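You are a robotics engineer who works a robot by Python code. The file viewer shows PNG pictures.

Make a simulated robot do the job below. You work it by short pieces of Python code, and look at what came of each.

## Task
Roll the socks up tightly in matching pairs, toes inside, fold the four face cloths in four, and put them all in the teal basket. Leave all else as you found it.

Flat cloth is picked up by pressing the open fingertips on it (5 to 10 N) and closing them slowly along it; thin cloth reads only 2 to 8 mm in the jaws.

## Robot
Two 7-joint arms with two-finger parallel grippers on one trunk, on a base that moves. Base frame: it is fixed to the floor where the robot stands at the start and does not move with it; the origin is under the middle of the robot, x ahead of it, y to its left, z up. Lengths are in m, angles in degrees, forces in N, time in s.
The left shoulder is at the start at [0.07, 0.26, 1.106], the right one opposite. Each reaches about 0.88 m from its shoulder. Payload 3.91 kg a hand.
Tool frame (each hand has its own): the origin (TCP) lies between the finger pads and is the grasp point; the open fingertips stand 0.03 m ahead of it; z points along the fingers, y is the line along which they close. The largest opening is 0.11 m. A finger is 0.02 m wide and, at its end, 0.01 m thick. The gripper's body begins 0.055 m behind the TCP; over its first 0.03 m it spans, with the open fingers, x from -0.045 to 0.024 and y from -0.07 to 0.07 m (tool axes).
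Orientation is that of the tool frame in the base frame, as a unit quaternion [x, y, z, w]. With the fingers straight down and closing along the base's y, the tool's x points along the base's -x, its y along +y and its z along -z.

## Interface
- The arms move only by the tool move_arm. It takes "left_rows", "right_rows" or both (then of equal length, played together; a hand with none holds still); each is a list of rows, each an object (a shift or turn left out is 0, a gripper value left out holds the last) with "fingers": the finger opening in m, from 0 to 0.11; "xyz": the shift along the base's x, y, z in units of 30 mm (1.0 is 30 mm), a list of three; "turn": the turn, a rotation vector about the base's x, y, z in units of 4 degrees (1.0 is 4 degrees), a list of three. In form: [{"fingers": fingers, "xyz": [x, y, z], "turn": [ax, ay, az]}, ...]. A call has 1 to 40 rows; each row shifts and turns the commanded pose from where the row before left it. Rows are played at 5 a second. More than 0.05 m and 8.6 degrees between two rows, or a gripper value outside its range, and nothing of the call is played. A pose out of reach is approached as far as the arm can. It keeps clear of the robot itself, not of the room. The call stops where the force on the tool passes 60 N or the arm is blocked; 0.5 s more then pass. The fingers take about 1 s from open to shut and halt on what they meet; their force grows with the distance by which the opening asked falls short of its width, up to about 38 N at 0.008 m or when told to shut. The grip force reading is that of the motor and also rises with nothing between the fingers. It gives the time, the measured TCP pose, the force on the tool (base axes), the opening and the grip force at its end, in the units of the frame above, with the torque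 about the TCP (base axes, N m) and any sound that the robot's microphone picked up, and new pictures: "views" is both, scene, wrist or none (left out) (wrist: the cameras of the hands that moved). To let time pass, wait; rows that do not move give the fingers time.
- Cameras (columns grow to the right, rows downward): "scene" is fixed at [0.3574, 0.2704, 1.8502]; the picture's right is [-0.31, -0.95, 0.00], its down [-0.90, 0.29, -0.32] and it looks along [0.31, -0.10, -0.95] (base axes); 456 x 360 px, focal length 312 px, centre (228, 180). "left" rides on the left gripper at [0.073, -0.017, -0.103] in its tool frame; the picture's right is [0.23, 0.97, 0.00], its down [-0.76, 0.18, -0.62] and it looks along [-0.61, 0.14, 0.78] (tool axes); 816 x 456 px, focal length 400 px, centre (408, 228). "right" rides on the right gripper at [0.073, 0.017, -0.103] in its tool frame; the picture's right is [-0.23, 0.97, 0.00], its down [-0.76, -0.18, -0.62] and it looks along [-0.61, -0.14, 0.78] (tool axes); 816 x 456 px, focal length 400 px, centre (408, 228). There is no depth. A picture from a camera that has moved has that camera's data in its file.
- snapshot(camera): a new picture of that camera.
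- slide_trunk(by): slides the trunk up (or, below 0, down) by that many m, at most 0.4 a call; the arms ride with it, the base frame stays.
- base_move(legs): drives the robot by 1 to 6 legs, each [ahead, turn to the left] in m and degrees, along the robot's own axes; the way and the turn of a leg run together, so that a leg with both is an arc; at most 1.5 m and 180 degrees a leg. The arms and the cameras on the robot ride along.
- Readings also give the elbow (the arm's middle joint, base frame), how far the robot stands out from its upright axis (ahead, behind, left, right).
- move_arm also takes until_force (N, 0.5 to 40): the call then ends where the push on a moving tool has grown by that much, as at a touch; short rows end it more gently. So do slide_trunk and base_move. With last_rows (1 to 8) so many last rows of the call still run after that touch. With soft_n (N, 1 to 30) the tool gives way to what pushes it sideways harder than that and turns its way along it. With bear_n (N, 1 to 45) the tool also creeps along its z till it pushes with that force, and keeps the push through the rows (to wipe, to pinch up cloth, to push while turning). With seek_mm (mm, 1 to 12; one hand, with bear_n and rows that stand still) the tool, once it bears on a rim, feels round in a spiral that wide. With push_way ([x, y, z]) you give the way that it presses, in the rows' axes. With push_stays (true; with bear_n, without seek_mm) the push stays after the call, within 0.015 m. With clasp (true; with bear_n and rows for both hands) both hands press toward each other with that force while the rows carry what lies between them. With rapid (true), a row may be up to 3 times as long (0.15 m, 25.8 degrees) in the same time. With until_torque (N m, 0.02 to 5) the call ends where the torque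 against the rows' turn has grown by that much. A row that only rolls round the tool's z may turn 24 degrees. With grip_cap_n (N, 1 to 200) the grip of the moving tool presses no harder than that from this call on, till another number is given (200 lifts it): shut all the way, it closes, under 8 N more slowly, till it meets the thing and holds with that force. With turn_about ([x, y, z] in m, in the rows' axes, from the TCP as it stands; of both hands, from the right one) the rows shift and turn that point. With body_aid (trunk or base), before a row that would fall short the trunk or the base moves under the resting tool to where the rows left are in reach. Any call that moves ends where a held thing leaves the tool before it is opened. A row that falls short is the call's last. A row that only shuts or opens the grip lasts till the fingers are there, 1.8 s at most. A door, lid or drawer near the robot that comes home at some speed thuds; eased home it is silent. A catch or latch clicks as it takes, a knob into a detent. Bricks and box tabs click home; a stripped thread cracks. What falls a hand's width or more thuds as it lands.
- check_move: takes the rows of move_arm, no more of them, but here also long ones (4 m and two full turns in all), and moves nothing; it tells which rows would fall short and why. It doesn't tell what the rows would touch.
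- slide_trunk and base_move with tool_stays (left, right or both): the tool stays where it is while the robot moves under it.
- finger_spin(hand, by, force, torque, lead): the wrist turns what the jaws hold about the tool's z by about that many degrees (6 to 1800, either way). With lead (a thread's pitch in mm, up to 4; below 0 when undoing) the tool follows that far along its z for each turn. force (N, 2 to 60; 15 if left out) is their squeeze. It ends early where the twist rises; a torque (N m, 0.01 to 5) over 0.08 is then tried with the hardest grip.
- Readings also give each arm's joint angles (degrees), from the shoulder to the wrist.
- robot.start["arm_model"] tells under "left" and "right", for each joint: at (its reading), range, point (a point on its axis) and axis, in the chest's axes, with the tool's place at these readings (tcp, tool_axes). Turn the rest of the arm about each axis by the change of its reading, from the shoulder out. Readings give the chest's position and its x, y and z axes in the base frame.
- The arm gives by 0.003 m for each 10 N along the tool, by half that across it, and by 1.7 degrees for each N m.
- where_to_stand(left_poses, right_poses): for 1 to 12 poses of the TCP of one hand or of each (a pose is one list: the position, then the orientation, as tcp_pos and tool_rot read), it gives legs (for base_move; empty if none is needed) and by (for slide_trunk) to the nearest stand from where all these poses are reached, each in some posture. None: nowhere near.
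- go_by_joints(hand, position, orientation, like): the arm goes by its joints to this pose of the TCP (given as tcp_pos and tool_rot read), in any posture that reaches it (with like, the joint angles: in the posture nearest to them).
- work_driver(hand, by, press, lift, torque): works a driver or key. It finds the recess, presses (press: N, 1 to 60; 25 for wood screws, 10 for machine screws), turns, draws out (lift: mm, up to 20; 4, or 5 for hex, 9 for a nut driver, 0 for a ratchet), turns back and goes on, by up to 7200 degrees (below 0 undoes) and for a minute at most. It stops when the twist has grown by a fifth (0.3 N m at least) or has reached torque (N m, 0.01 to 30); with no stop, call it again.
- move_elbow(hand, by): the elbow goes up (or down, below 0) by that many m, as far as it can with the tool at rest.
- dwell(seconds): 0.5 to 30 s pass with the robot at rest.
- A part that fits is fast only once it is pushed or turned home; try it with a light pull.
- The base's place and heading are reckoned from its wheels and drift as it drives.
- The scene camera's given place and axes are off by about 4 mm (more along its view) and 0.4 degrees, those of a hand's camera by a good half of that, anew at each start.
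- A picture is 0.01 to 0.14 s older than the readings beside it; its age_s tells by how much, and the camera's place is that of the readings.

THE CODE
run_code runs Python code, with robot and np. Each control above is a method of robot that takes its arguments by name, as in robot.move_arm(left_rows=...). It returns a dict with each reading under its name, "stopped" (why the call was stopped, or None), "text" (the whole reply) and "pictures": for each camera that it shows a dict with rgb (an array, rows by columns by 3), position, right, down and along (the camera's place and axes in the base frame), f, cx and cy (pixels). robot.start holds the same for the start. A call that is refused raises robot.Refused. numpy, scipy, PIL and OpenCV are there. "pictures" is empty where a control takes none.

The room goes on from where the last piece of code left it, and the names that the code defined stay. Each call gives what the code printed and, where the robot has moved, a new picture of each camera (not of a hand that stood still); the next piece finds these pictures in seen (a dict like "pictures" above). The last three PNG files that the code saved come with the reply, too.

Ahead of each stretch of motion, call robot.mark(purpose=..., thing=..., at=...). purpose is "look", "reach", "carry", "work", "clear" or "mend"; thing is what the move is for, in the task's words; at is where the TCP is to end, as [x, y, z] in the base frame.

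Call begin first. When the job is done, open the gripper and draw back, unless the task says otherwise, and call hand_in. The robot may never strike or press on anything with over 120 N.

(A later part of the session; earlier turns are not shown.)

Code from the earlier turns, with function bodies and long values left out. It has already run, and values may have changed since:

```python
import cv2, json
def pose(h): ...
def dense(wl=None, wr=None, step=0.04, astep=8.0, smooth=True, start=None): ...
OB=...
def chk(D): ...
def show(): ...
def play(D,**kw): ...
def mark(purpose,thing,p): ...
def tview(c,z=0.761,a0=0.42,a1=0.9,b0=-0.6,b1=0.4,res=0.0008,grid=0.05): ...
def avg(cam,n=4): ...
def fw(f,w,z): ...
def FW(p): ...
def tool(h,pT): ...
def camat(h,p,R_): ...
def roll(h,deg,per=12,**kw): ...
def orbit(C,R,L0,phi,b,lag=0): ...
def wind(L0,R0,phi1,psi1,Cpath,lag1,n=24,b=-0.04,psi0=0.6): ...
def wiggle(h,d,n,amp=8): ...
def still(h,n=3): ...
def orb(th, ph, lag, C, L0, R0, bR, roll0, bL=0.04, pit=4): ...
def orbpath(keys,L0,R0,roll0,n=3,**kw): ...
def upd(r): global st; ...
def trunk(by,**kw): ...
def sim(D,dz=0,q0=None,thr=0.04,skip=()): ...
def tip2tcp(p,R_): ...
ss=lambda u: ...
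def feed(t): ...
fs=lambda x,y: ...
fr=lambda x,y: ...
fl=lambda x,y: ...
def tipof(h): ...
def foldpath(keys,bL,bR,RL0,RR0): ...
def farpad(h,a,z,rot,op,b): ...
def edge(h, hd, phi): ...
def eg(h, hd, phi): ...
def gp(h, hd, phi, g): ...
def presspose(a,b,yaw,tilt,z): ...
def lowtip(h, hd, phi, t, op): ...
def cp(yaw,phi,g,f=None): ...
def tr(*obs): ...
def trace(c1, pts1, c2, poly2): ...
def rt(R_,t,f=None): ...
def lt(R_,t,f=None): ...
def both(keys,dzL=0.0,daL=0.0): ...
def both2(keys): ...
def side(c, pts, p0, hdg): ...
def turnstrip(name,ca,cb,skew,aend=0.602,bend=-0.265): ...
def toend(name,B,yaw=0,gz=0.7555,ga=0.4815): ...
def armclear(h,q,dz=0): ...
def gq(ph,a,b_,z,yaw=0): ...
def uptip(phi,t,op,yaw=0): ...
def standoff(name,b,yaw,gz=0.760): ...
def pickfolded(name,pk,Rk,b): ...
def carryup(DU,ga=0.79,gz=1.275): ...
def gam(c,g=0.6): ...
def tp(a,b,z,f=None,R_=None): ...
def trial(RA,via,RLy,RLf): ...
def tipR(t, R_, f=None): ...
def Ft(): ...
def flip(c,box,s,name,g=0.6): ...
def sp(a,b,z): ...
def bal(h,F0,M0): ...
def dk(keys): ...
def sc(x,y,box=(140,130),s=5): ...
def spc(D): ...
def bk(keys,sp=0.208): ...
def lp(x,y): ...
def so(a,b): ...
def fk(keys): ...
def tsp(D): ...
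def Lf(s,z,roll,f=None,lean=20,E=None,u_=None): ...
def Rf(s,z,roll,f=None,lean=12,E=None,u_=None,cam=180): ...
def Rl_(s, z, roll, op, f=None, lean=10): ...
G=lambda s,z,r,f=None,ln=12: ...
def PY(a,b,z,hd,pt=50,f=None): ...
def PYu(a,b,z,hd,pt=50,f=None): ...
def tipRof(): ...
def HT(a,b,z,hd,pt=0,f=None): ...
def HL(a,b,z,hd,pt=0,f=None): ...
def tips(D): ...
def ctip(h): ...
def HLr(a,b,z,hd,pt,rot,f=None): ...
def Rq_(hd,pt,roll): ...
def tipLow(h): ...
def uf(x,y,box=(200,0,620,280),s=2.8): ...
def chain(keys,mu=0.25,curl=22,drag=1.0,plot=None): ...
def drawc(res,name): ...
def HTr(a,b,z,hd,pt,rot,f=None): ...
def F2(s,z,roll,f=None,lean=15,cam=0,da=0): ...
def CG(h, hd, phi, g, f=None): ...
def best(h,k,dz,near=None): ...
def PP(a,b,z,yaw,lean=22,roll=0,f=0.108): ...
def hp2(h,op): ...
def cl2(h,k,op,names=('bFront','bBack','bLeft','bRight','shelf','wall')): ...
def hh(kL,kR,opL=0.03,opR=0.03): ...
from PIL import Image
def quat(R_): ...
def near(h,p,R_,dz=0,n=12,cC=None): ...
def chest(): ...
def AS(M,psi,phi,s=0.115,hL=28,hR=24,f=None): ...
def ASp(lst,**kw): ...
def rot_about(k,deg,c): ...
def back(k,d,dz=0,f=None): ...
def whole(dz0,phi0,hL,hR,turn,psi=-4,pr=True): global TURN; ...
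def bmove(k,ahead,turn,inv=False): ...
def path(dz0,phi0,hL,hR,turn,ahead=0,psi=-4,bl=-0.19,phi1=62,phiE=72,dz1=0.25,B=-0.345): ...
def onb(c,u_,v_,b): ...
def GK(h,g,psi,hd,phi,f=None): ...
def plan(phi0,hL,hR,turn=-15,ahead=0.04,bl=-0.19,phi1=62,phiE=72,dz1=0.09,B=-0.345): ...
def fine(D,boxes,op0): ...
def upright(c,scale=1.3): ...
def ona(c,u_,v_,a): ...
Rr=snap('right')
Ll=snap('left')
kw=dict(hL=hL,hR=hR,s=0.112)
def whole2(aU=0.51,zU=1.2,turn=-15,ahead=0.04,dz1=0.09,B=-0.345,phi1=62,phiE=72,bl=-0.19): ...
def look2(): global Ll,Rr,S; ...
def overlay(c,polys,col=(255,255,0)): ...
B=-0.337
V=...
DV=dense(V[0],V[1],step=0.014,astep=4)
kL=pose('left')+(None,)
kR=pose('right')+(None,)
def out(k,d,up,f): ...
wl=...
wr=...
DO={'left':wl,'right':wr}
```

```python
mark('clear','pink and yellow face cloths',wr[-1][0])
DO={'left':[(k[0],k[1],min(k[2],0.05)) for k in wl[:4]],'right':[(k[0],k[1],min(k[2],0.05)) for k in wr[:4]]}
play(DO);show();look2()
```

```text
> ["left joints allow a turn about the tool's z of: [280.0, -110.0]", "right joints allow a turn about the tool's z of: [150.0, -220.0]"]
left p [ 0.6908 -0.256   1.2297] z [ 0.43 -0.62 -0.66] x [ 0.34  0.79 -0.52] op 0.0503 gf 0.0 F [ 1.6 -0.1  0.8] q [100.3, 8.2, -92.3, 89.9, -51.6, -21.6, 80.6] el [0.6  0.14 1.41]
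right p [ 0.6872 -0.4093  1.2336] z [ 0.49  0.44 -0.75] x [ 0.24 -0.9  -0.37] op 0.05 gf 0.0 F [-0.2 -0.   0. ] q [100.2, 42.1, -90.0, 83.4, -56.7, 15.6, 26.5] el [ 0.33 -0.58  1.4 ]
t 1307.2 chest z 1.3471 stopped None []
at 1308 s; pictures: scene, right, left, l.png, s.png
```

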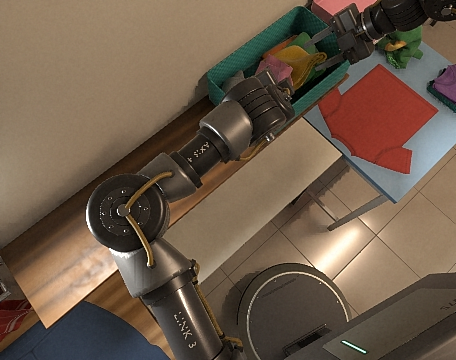

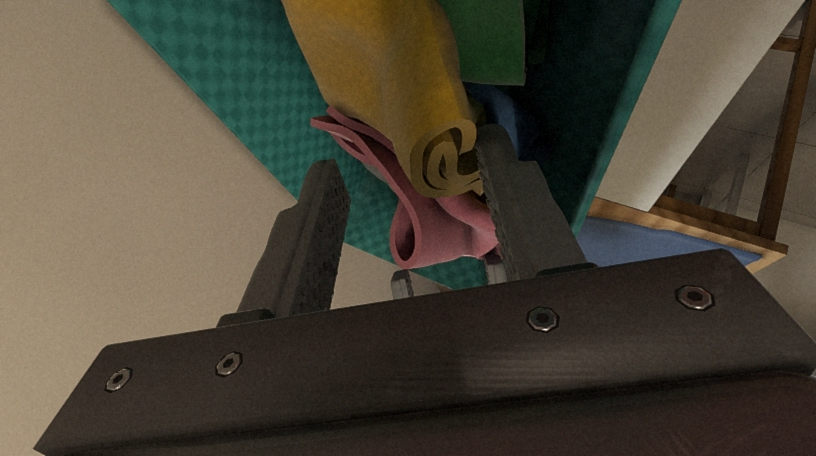

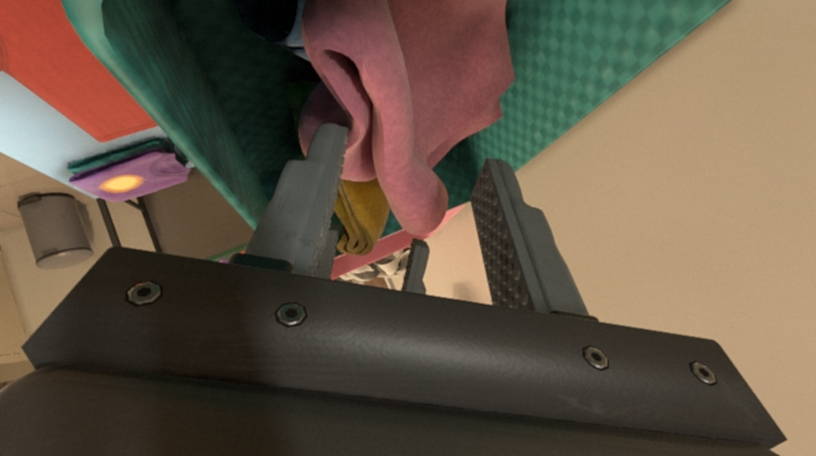

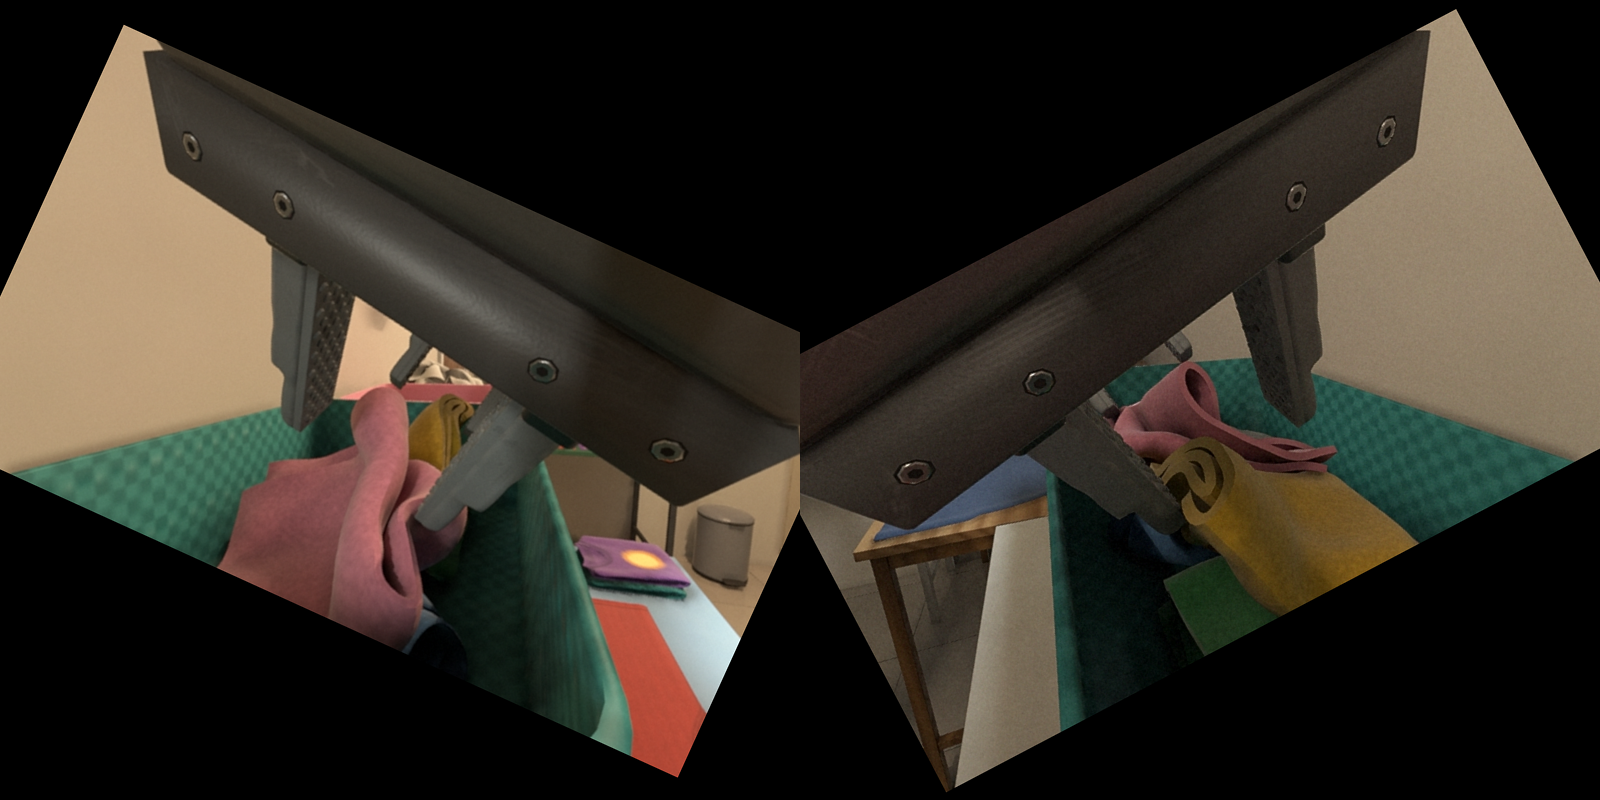

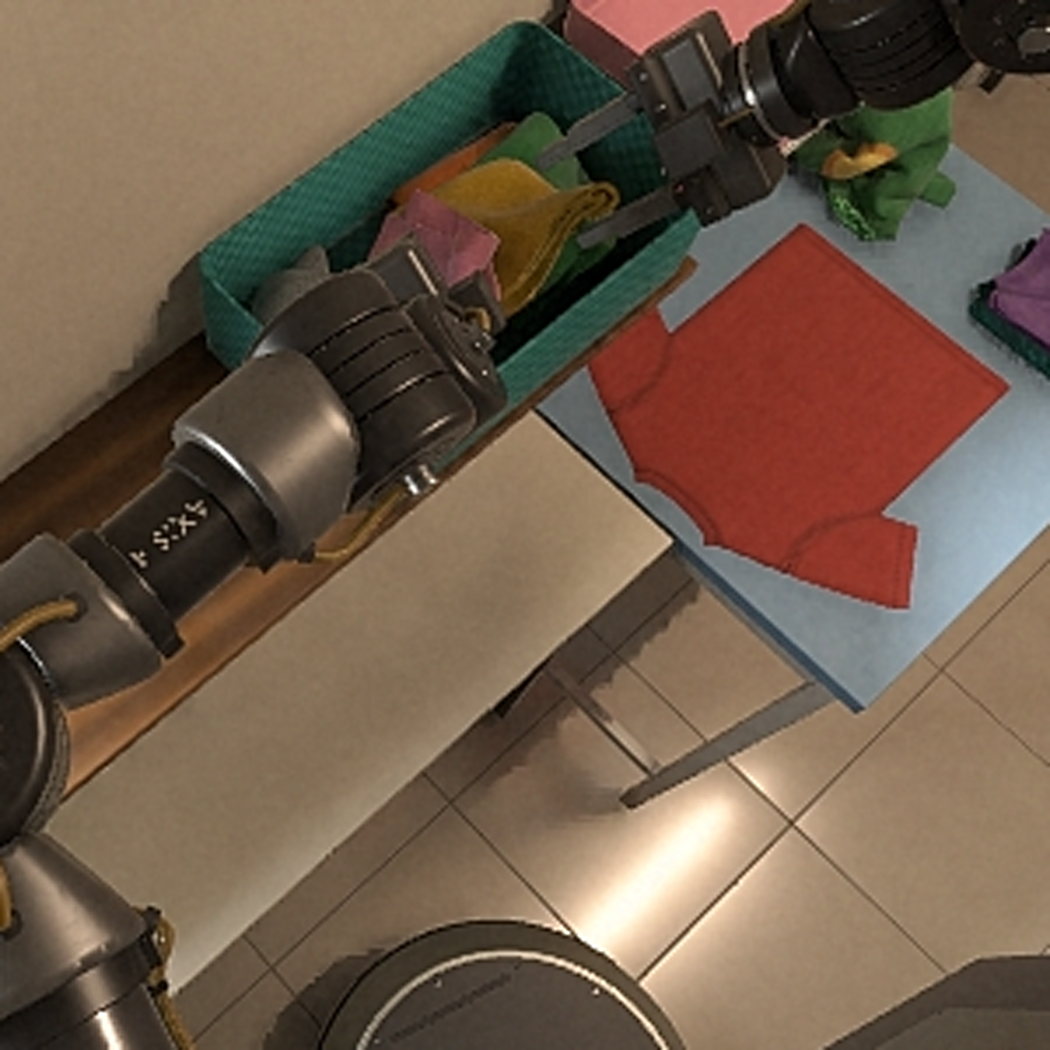

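```python
pL,RL=pose('left');pR,RR_=pose('right')
wl=[(pL-0.025*RL[:,2],RL,None),(pL-0.05*RL[:,2]+[-0.005,0,0.005],RL,None),(pL-0.075*RL[:,2]+[-0.015,0.005,0.01],RL,None)]
wr=[(pR-0.02*RR_[:,2]+[-0.002,0,0],RR_,None),(pR-0.04*RR_[:,2]+[-0.015,0,-0.003],RR_,None),(pR-0.06*RR_[:,2]+[-0.03,0,0],RR_,None)]
D=dense(wl,wr,step=0.016);print(fine(D,{n:OB[n] for n in('bFront','bLeft','bRight','wall')},{'left':0.05,'right':0.05}));chk(D);sim(D)
play(D);show();look2()
```

```text
{('left', 'bFront'): (0.012, 0), ('left', 'bLeft'): (0.04, 0), ('right', 'bFront'): (0.01, 2)}
rows 6 clear {} | every row is in reach
left q [108.  14. -88. 106. -61. -20.  94.] el [0.59 0.19 1.46] err 0.0 margin 23 {'bFront': (0.039, 0)}
right q [105.  51. -88.  93. -62.  18.  30.] el [ 0.27 -0.62  1.42] err 0.0 margin 22 {'bFront': (0.031, 2)}
  > ["left joints allow a turn about the tool's z of: [290.0, -80.0]", "right joints allow a turn about the tool's z of: [150.0, -210.0]"]
left p [ 0.6434 -0.2061  1.2897] z [ 0.43 -0.62 -0.66] x [ 0.34  0.79 -0.52] op 0.0503 gf 0.0 F [ 1.4 -0.1  0.6] q [107.8, 14.1, -87.9, 105.7, -61.3, -20.3, 94.3] el [0.59 0.19 1.46]
right p [ 0.6279 -0.4354  1.2787] z [ 0.49  0.44 -0.75] x [ 0.24 -0.9  -0.37] op 0.05 gf 0.1 F [-0.3 -0.6 -0.1] q [105.0, 50.8, -87.0, 93.5, -62.4, 17.7, 29.5] el [ 0.27 -0.62  1.42]
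t 1309.9 chest z 1.348 stopped None []
at 1310 s; pictures: scene, right, left, l.png, s.png
```

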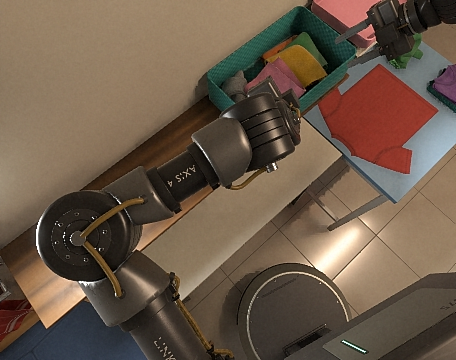

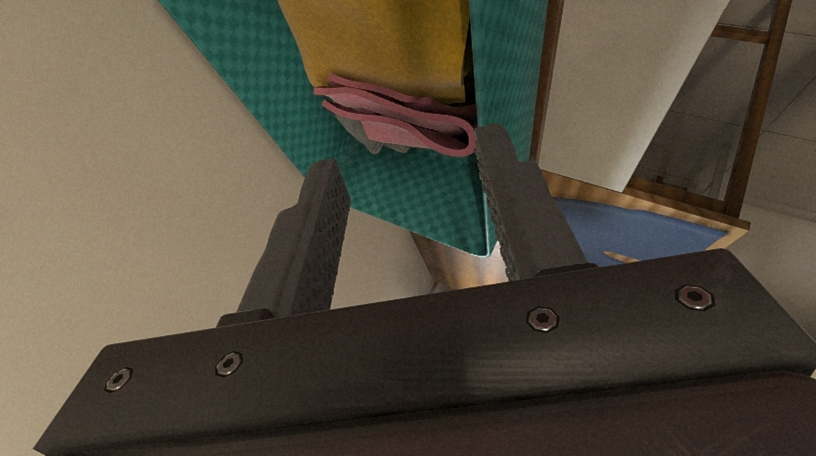

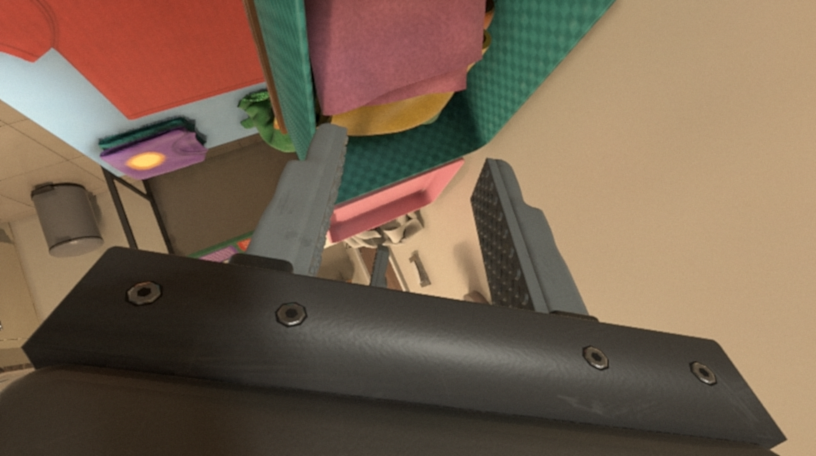

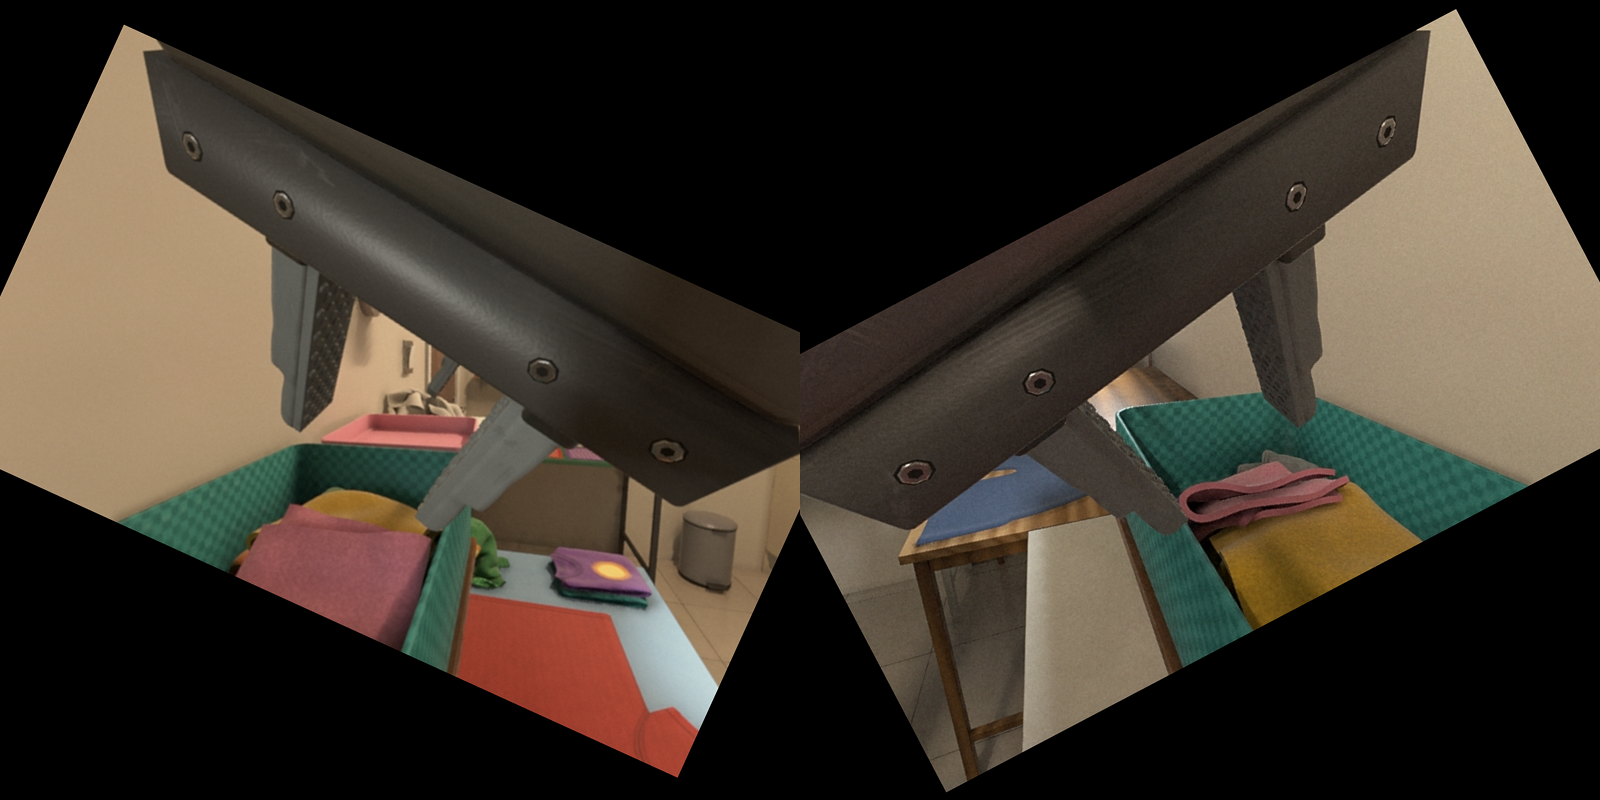

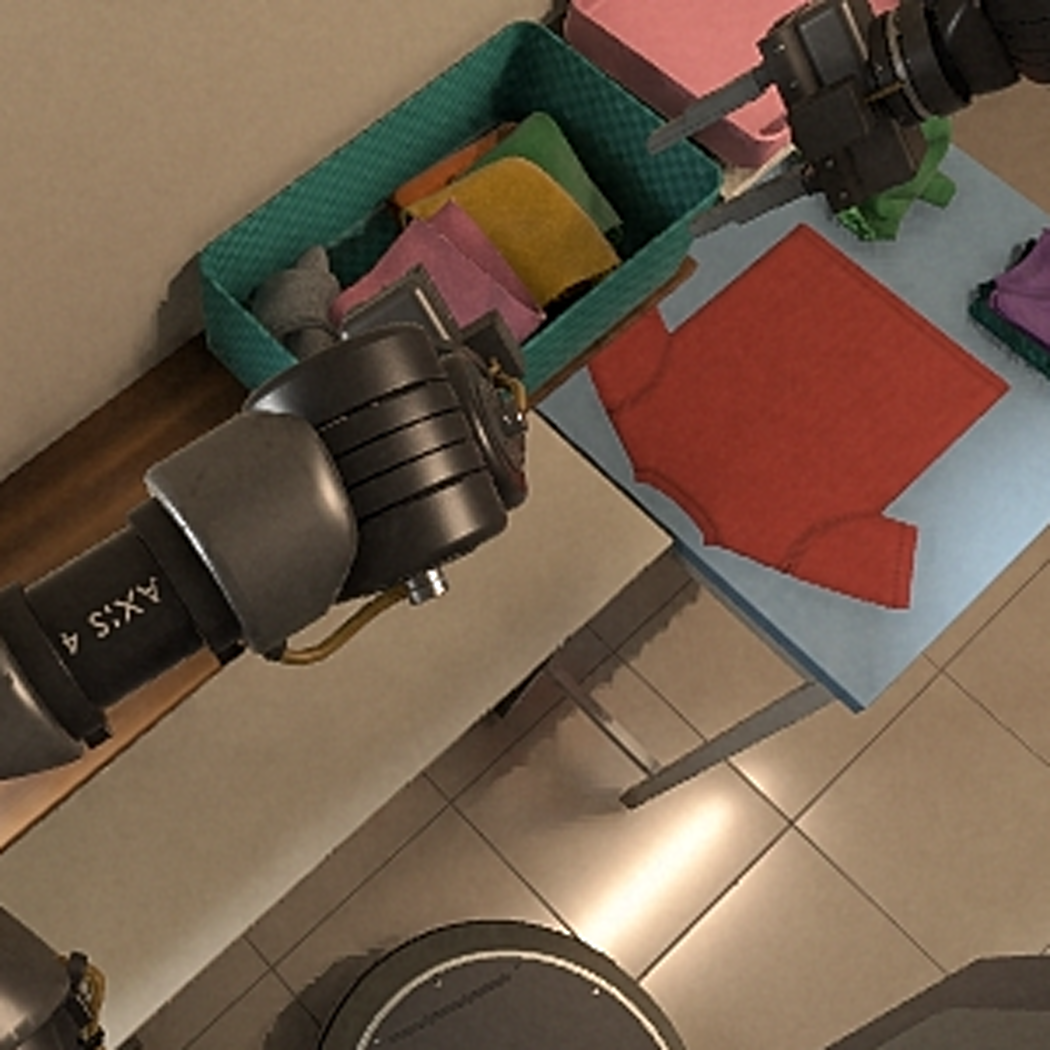

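```python
pL,RL=pose('left');pR,RR_=pose('right')
wl=[((0.59,-0.15,1.305),RL,0.09),((0.53,-0.07,1.29),RL,0.11)]
wr=[((0.58,-0.445,1.30),RR_,0.09),((0.52,-0.45,1.30),RR_,0.11)]
D=dense(wl,wr,step=0.03);print(fine(D,{n:OB[n] for n in('bFront','bLeft','bRight','wall','shelf')},{'left':0.05,'right':0.05}));chk(D);sim(D)
mark('clear','teal basket',(0.52,-0.45,1.30))
play(D);show();look2()
```

```text
{}
rows 7 clear {} | every row is in reach
left q [ 141.   21. -119.  144.  -38.  -26.  122.] el [0.49 0.26 1.62] err 0.0 margin 0 {}
right q [109.  65. -83. 113. -67.  20.  37.] el [ 0.18 -0.65  1.41] err 0.0 margin 17 {}
  > ["left joints allow a turn about the tool's z of: [290.0, -50.0]", "right joints allow a turn about the tool's z of: [130.0, -210.0]"]
left p [ 0.5298 -0.0699  1.2902] z [ 0.43 -0.62 -0.66] x [ 0.34  0.79 -0.52] op 0.1102 gf 0.0 F [ 1.  -0.2  0.7] q [146.5, 17.5, -127.8, 143.8, -28.3, -26.7, 120.0] el [0.47 0.25 1.64]
right p [ 0.5201 -0.4505  1.3001] z [ 0.49  0.44 -0.75] x [ 0.24 -0.9  -0.37] op 0.1102 gf 0.0 F [ 0.5 -0.2  0.3] q [110.2, 65.5, -84.1, 113.3, -66.2, 20.4, 37.2] el [ 0.18 -0.65  1.41]
t 1312.8 chest z 1.3474 stopped None []
at 1313 s; pictures: scene, right, left, l.png, s.png
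```

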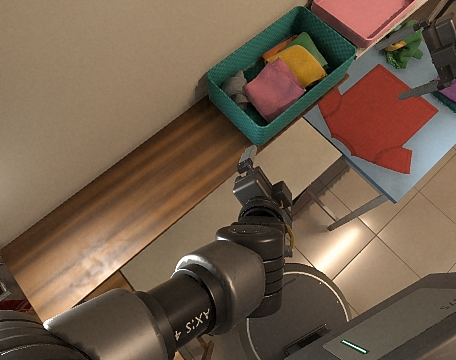

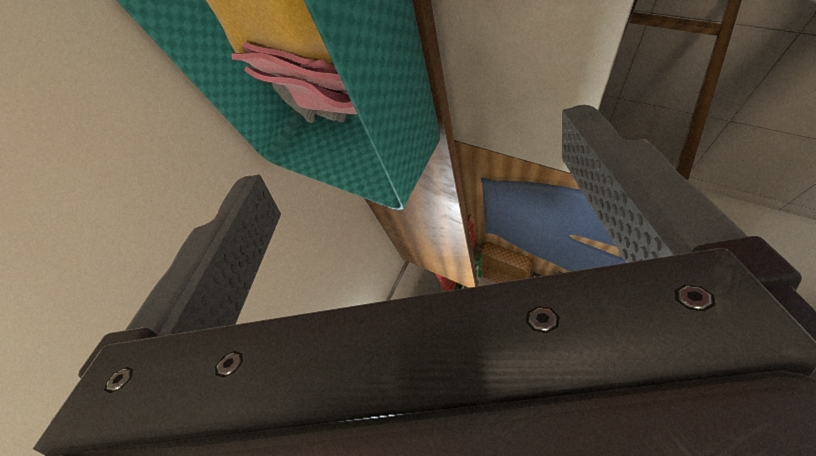

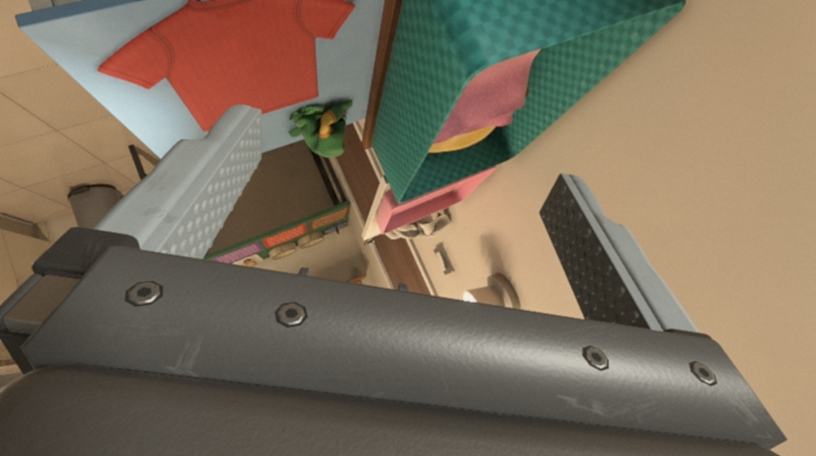

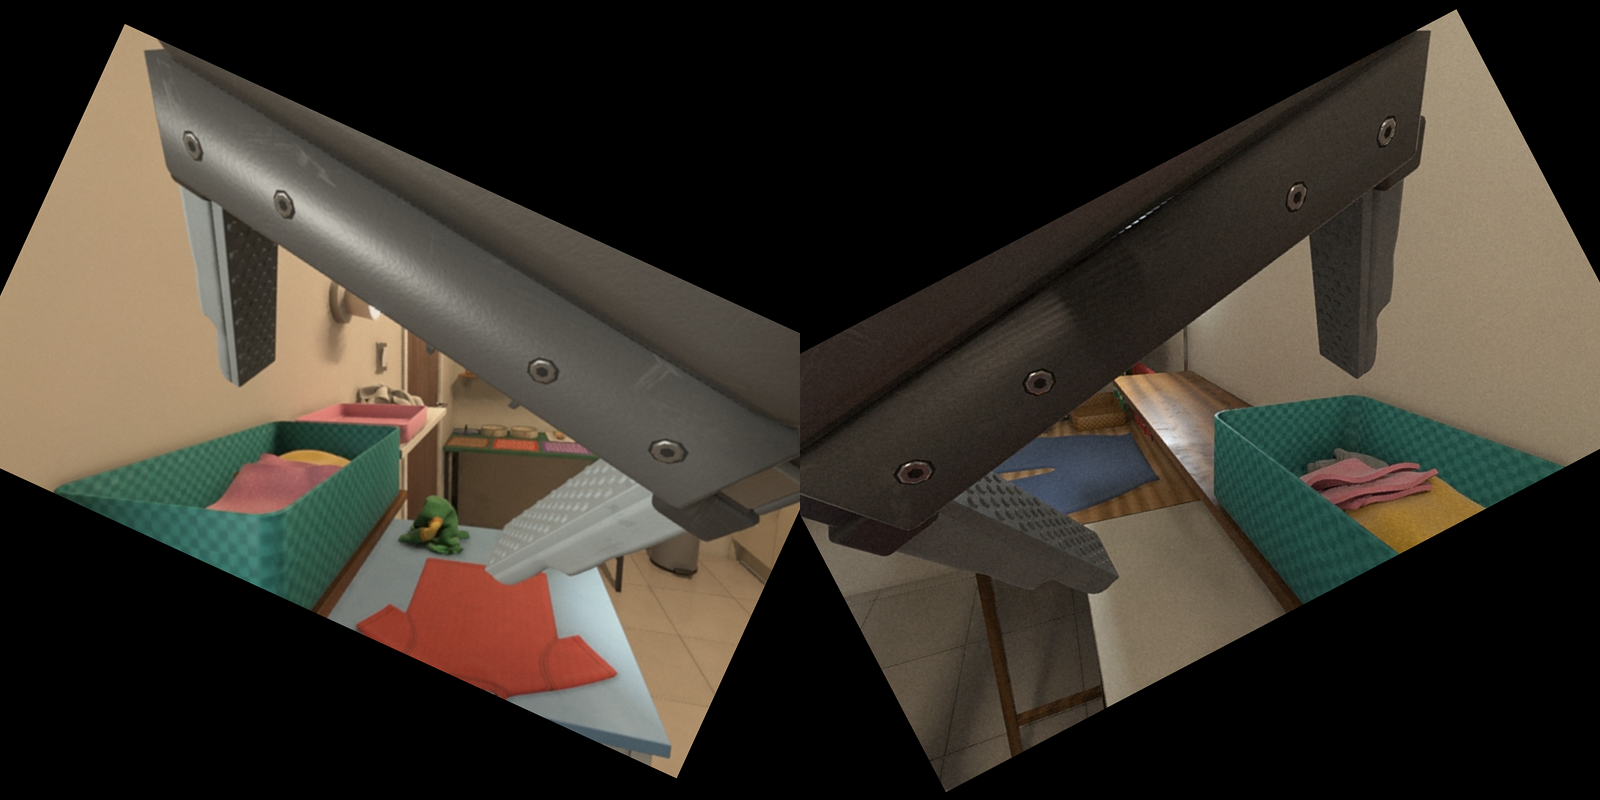

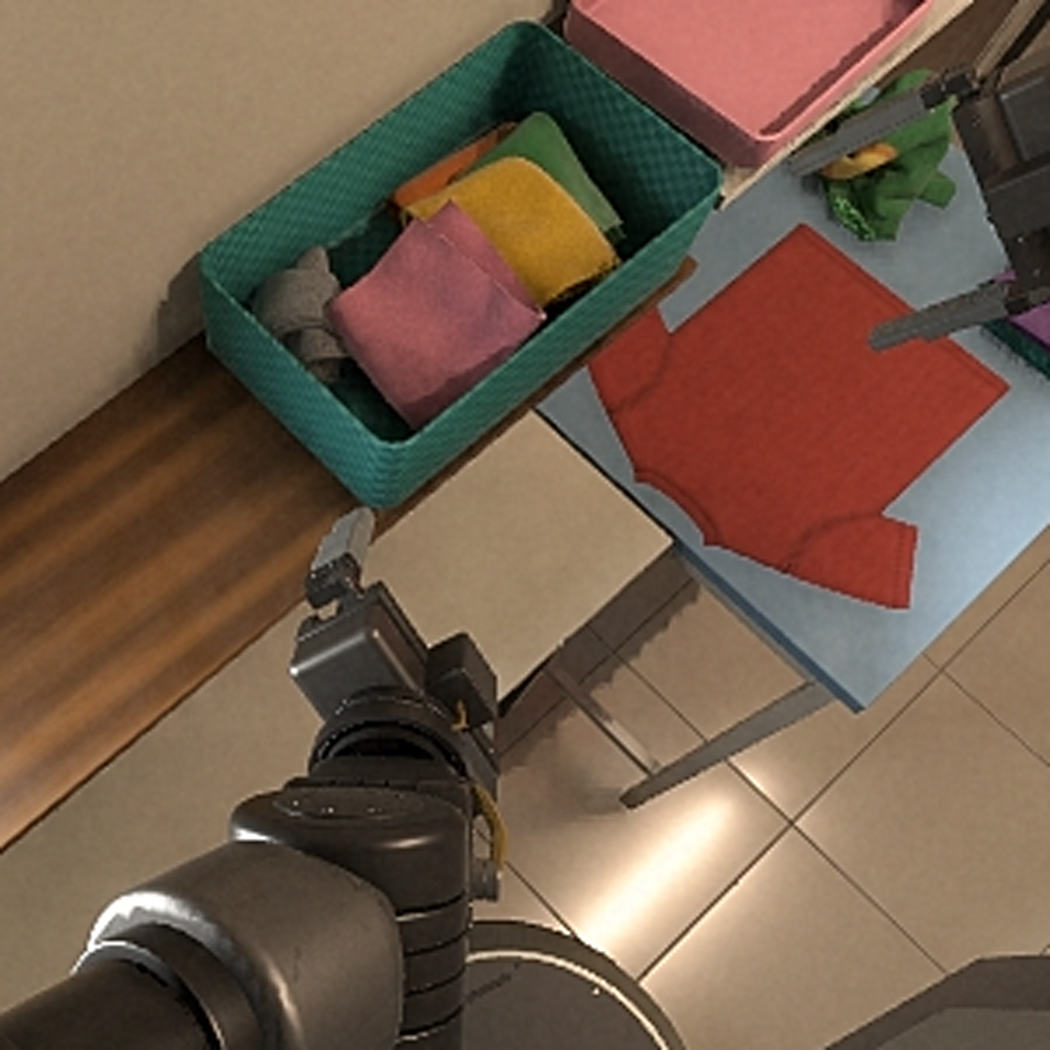

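```python
SA=avg('scene',6)
S00=robot.start['pictures']['scene']
Image.fromarray(cv2.resize(np.hstack([S00['rgb'],SA['rgb']]),None,fx=1.8,fy=1.8,interpolation=cv2.INTER_CUBIC)).save('cmp.png')
Image.fromarray(tview(SA,1.18,0.58,0.9,-0.58,-0.12,0.0005,0.05)).save('b.png')
print('pink back corner',tr((SA,150+452/3.5,200/3.5),(Rr,233,57)))
print('pink front ridge',tr((SA,150+540/3.5,315/3.5),(Ll,437,140)))
```

```text
pink back corner (array([ 0.7644, -0.3576,  1.1935]), [0.0027, 0.0027])
pink front ridge (array([ 0.6628, -0.3418,  1.1844]), [0.0047, 0.0047])
at 1313 s; pictures: cmp.png, b.png
```

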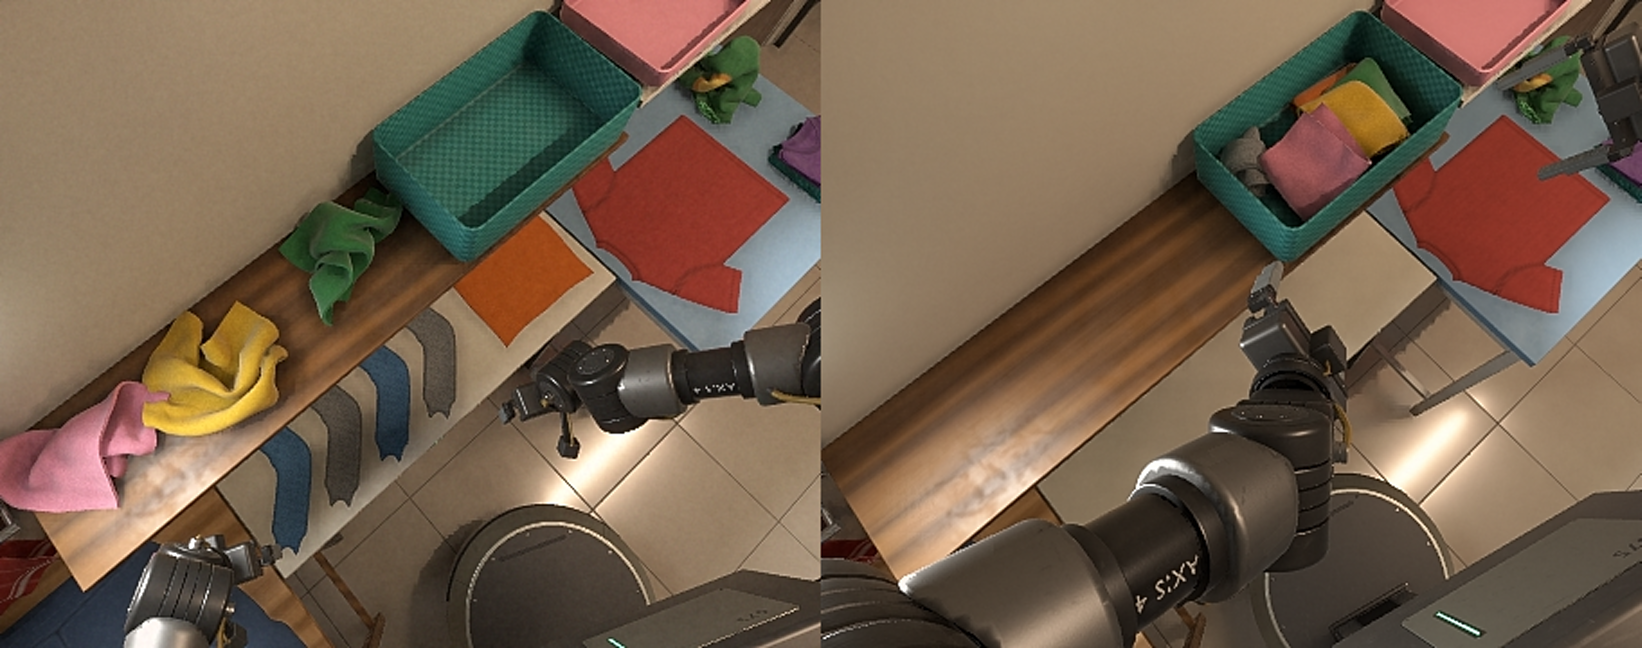

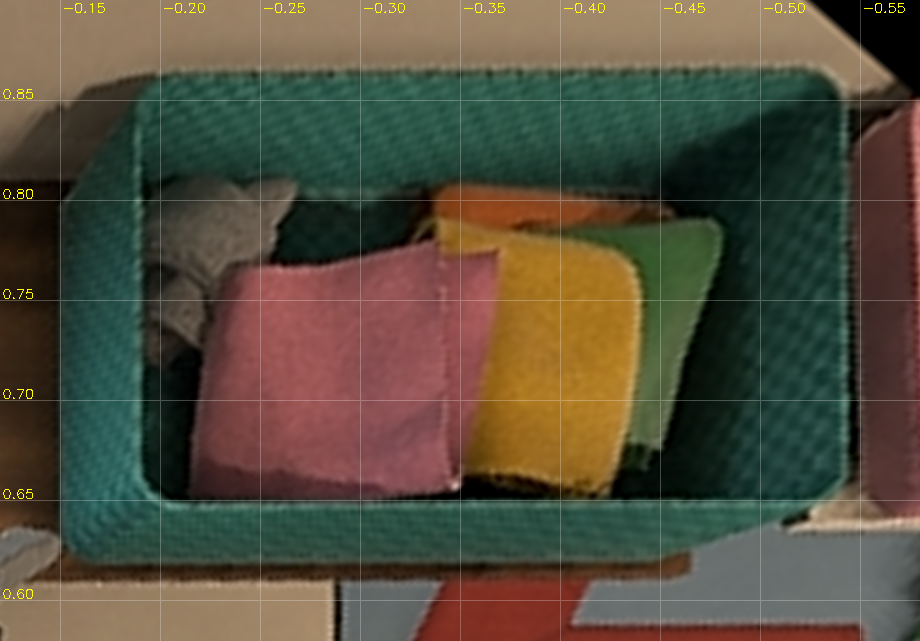

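Request:
hand_in()

```text
Handed in.
```

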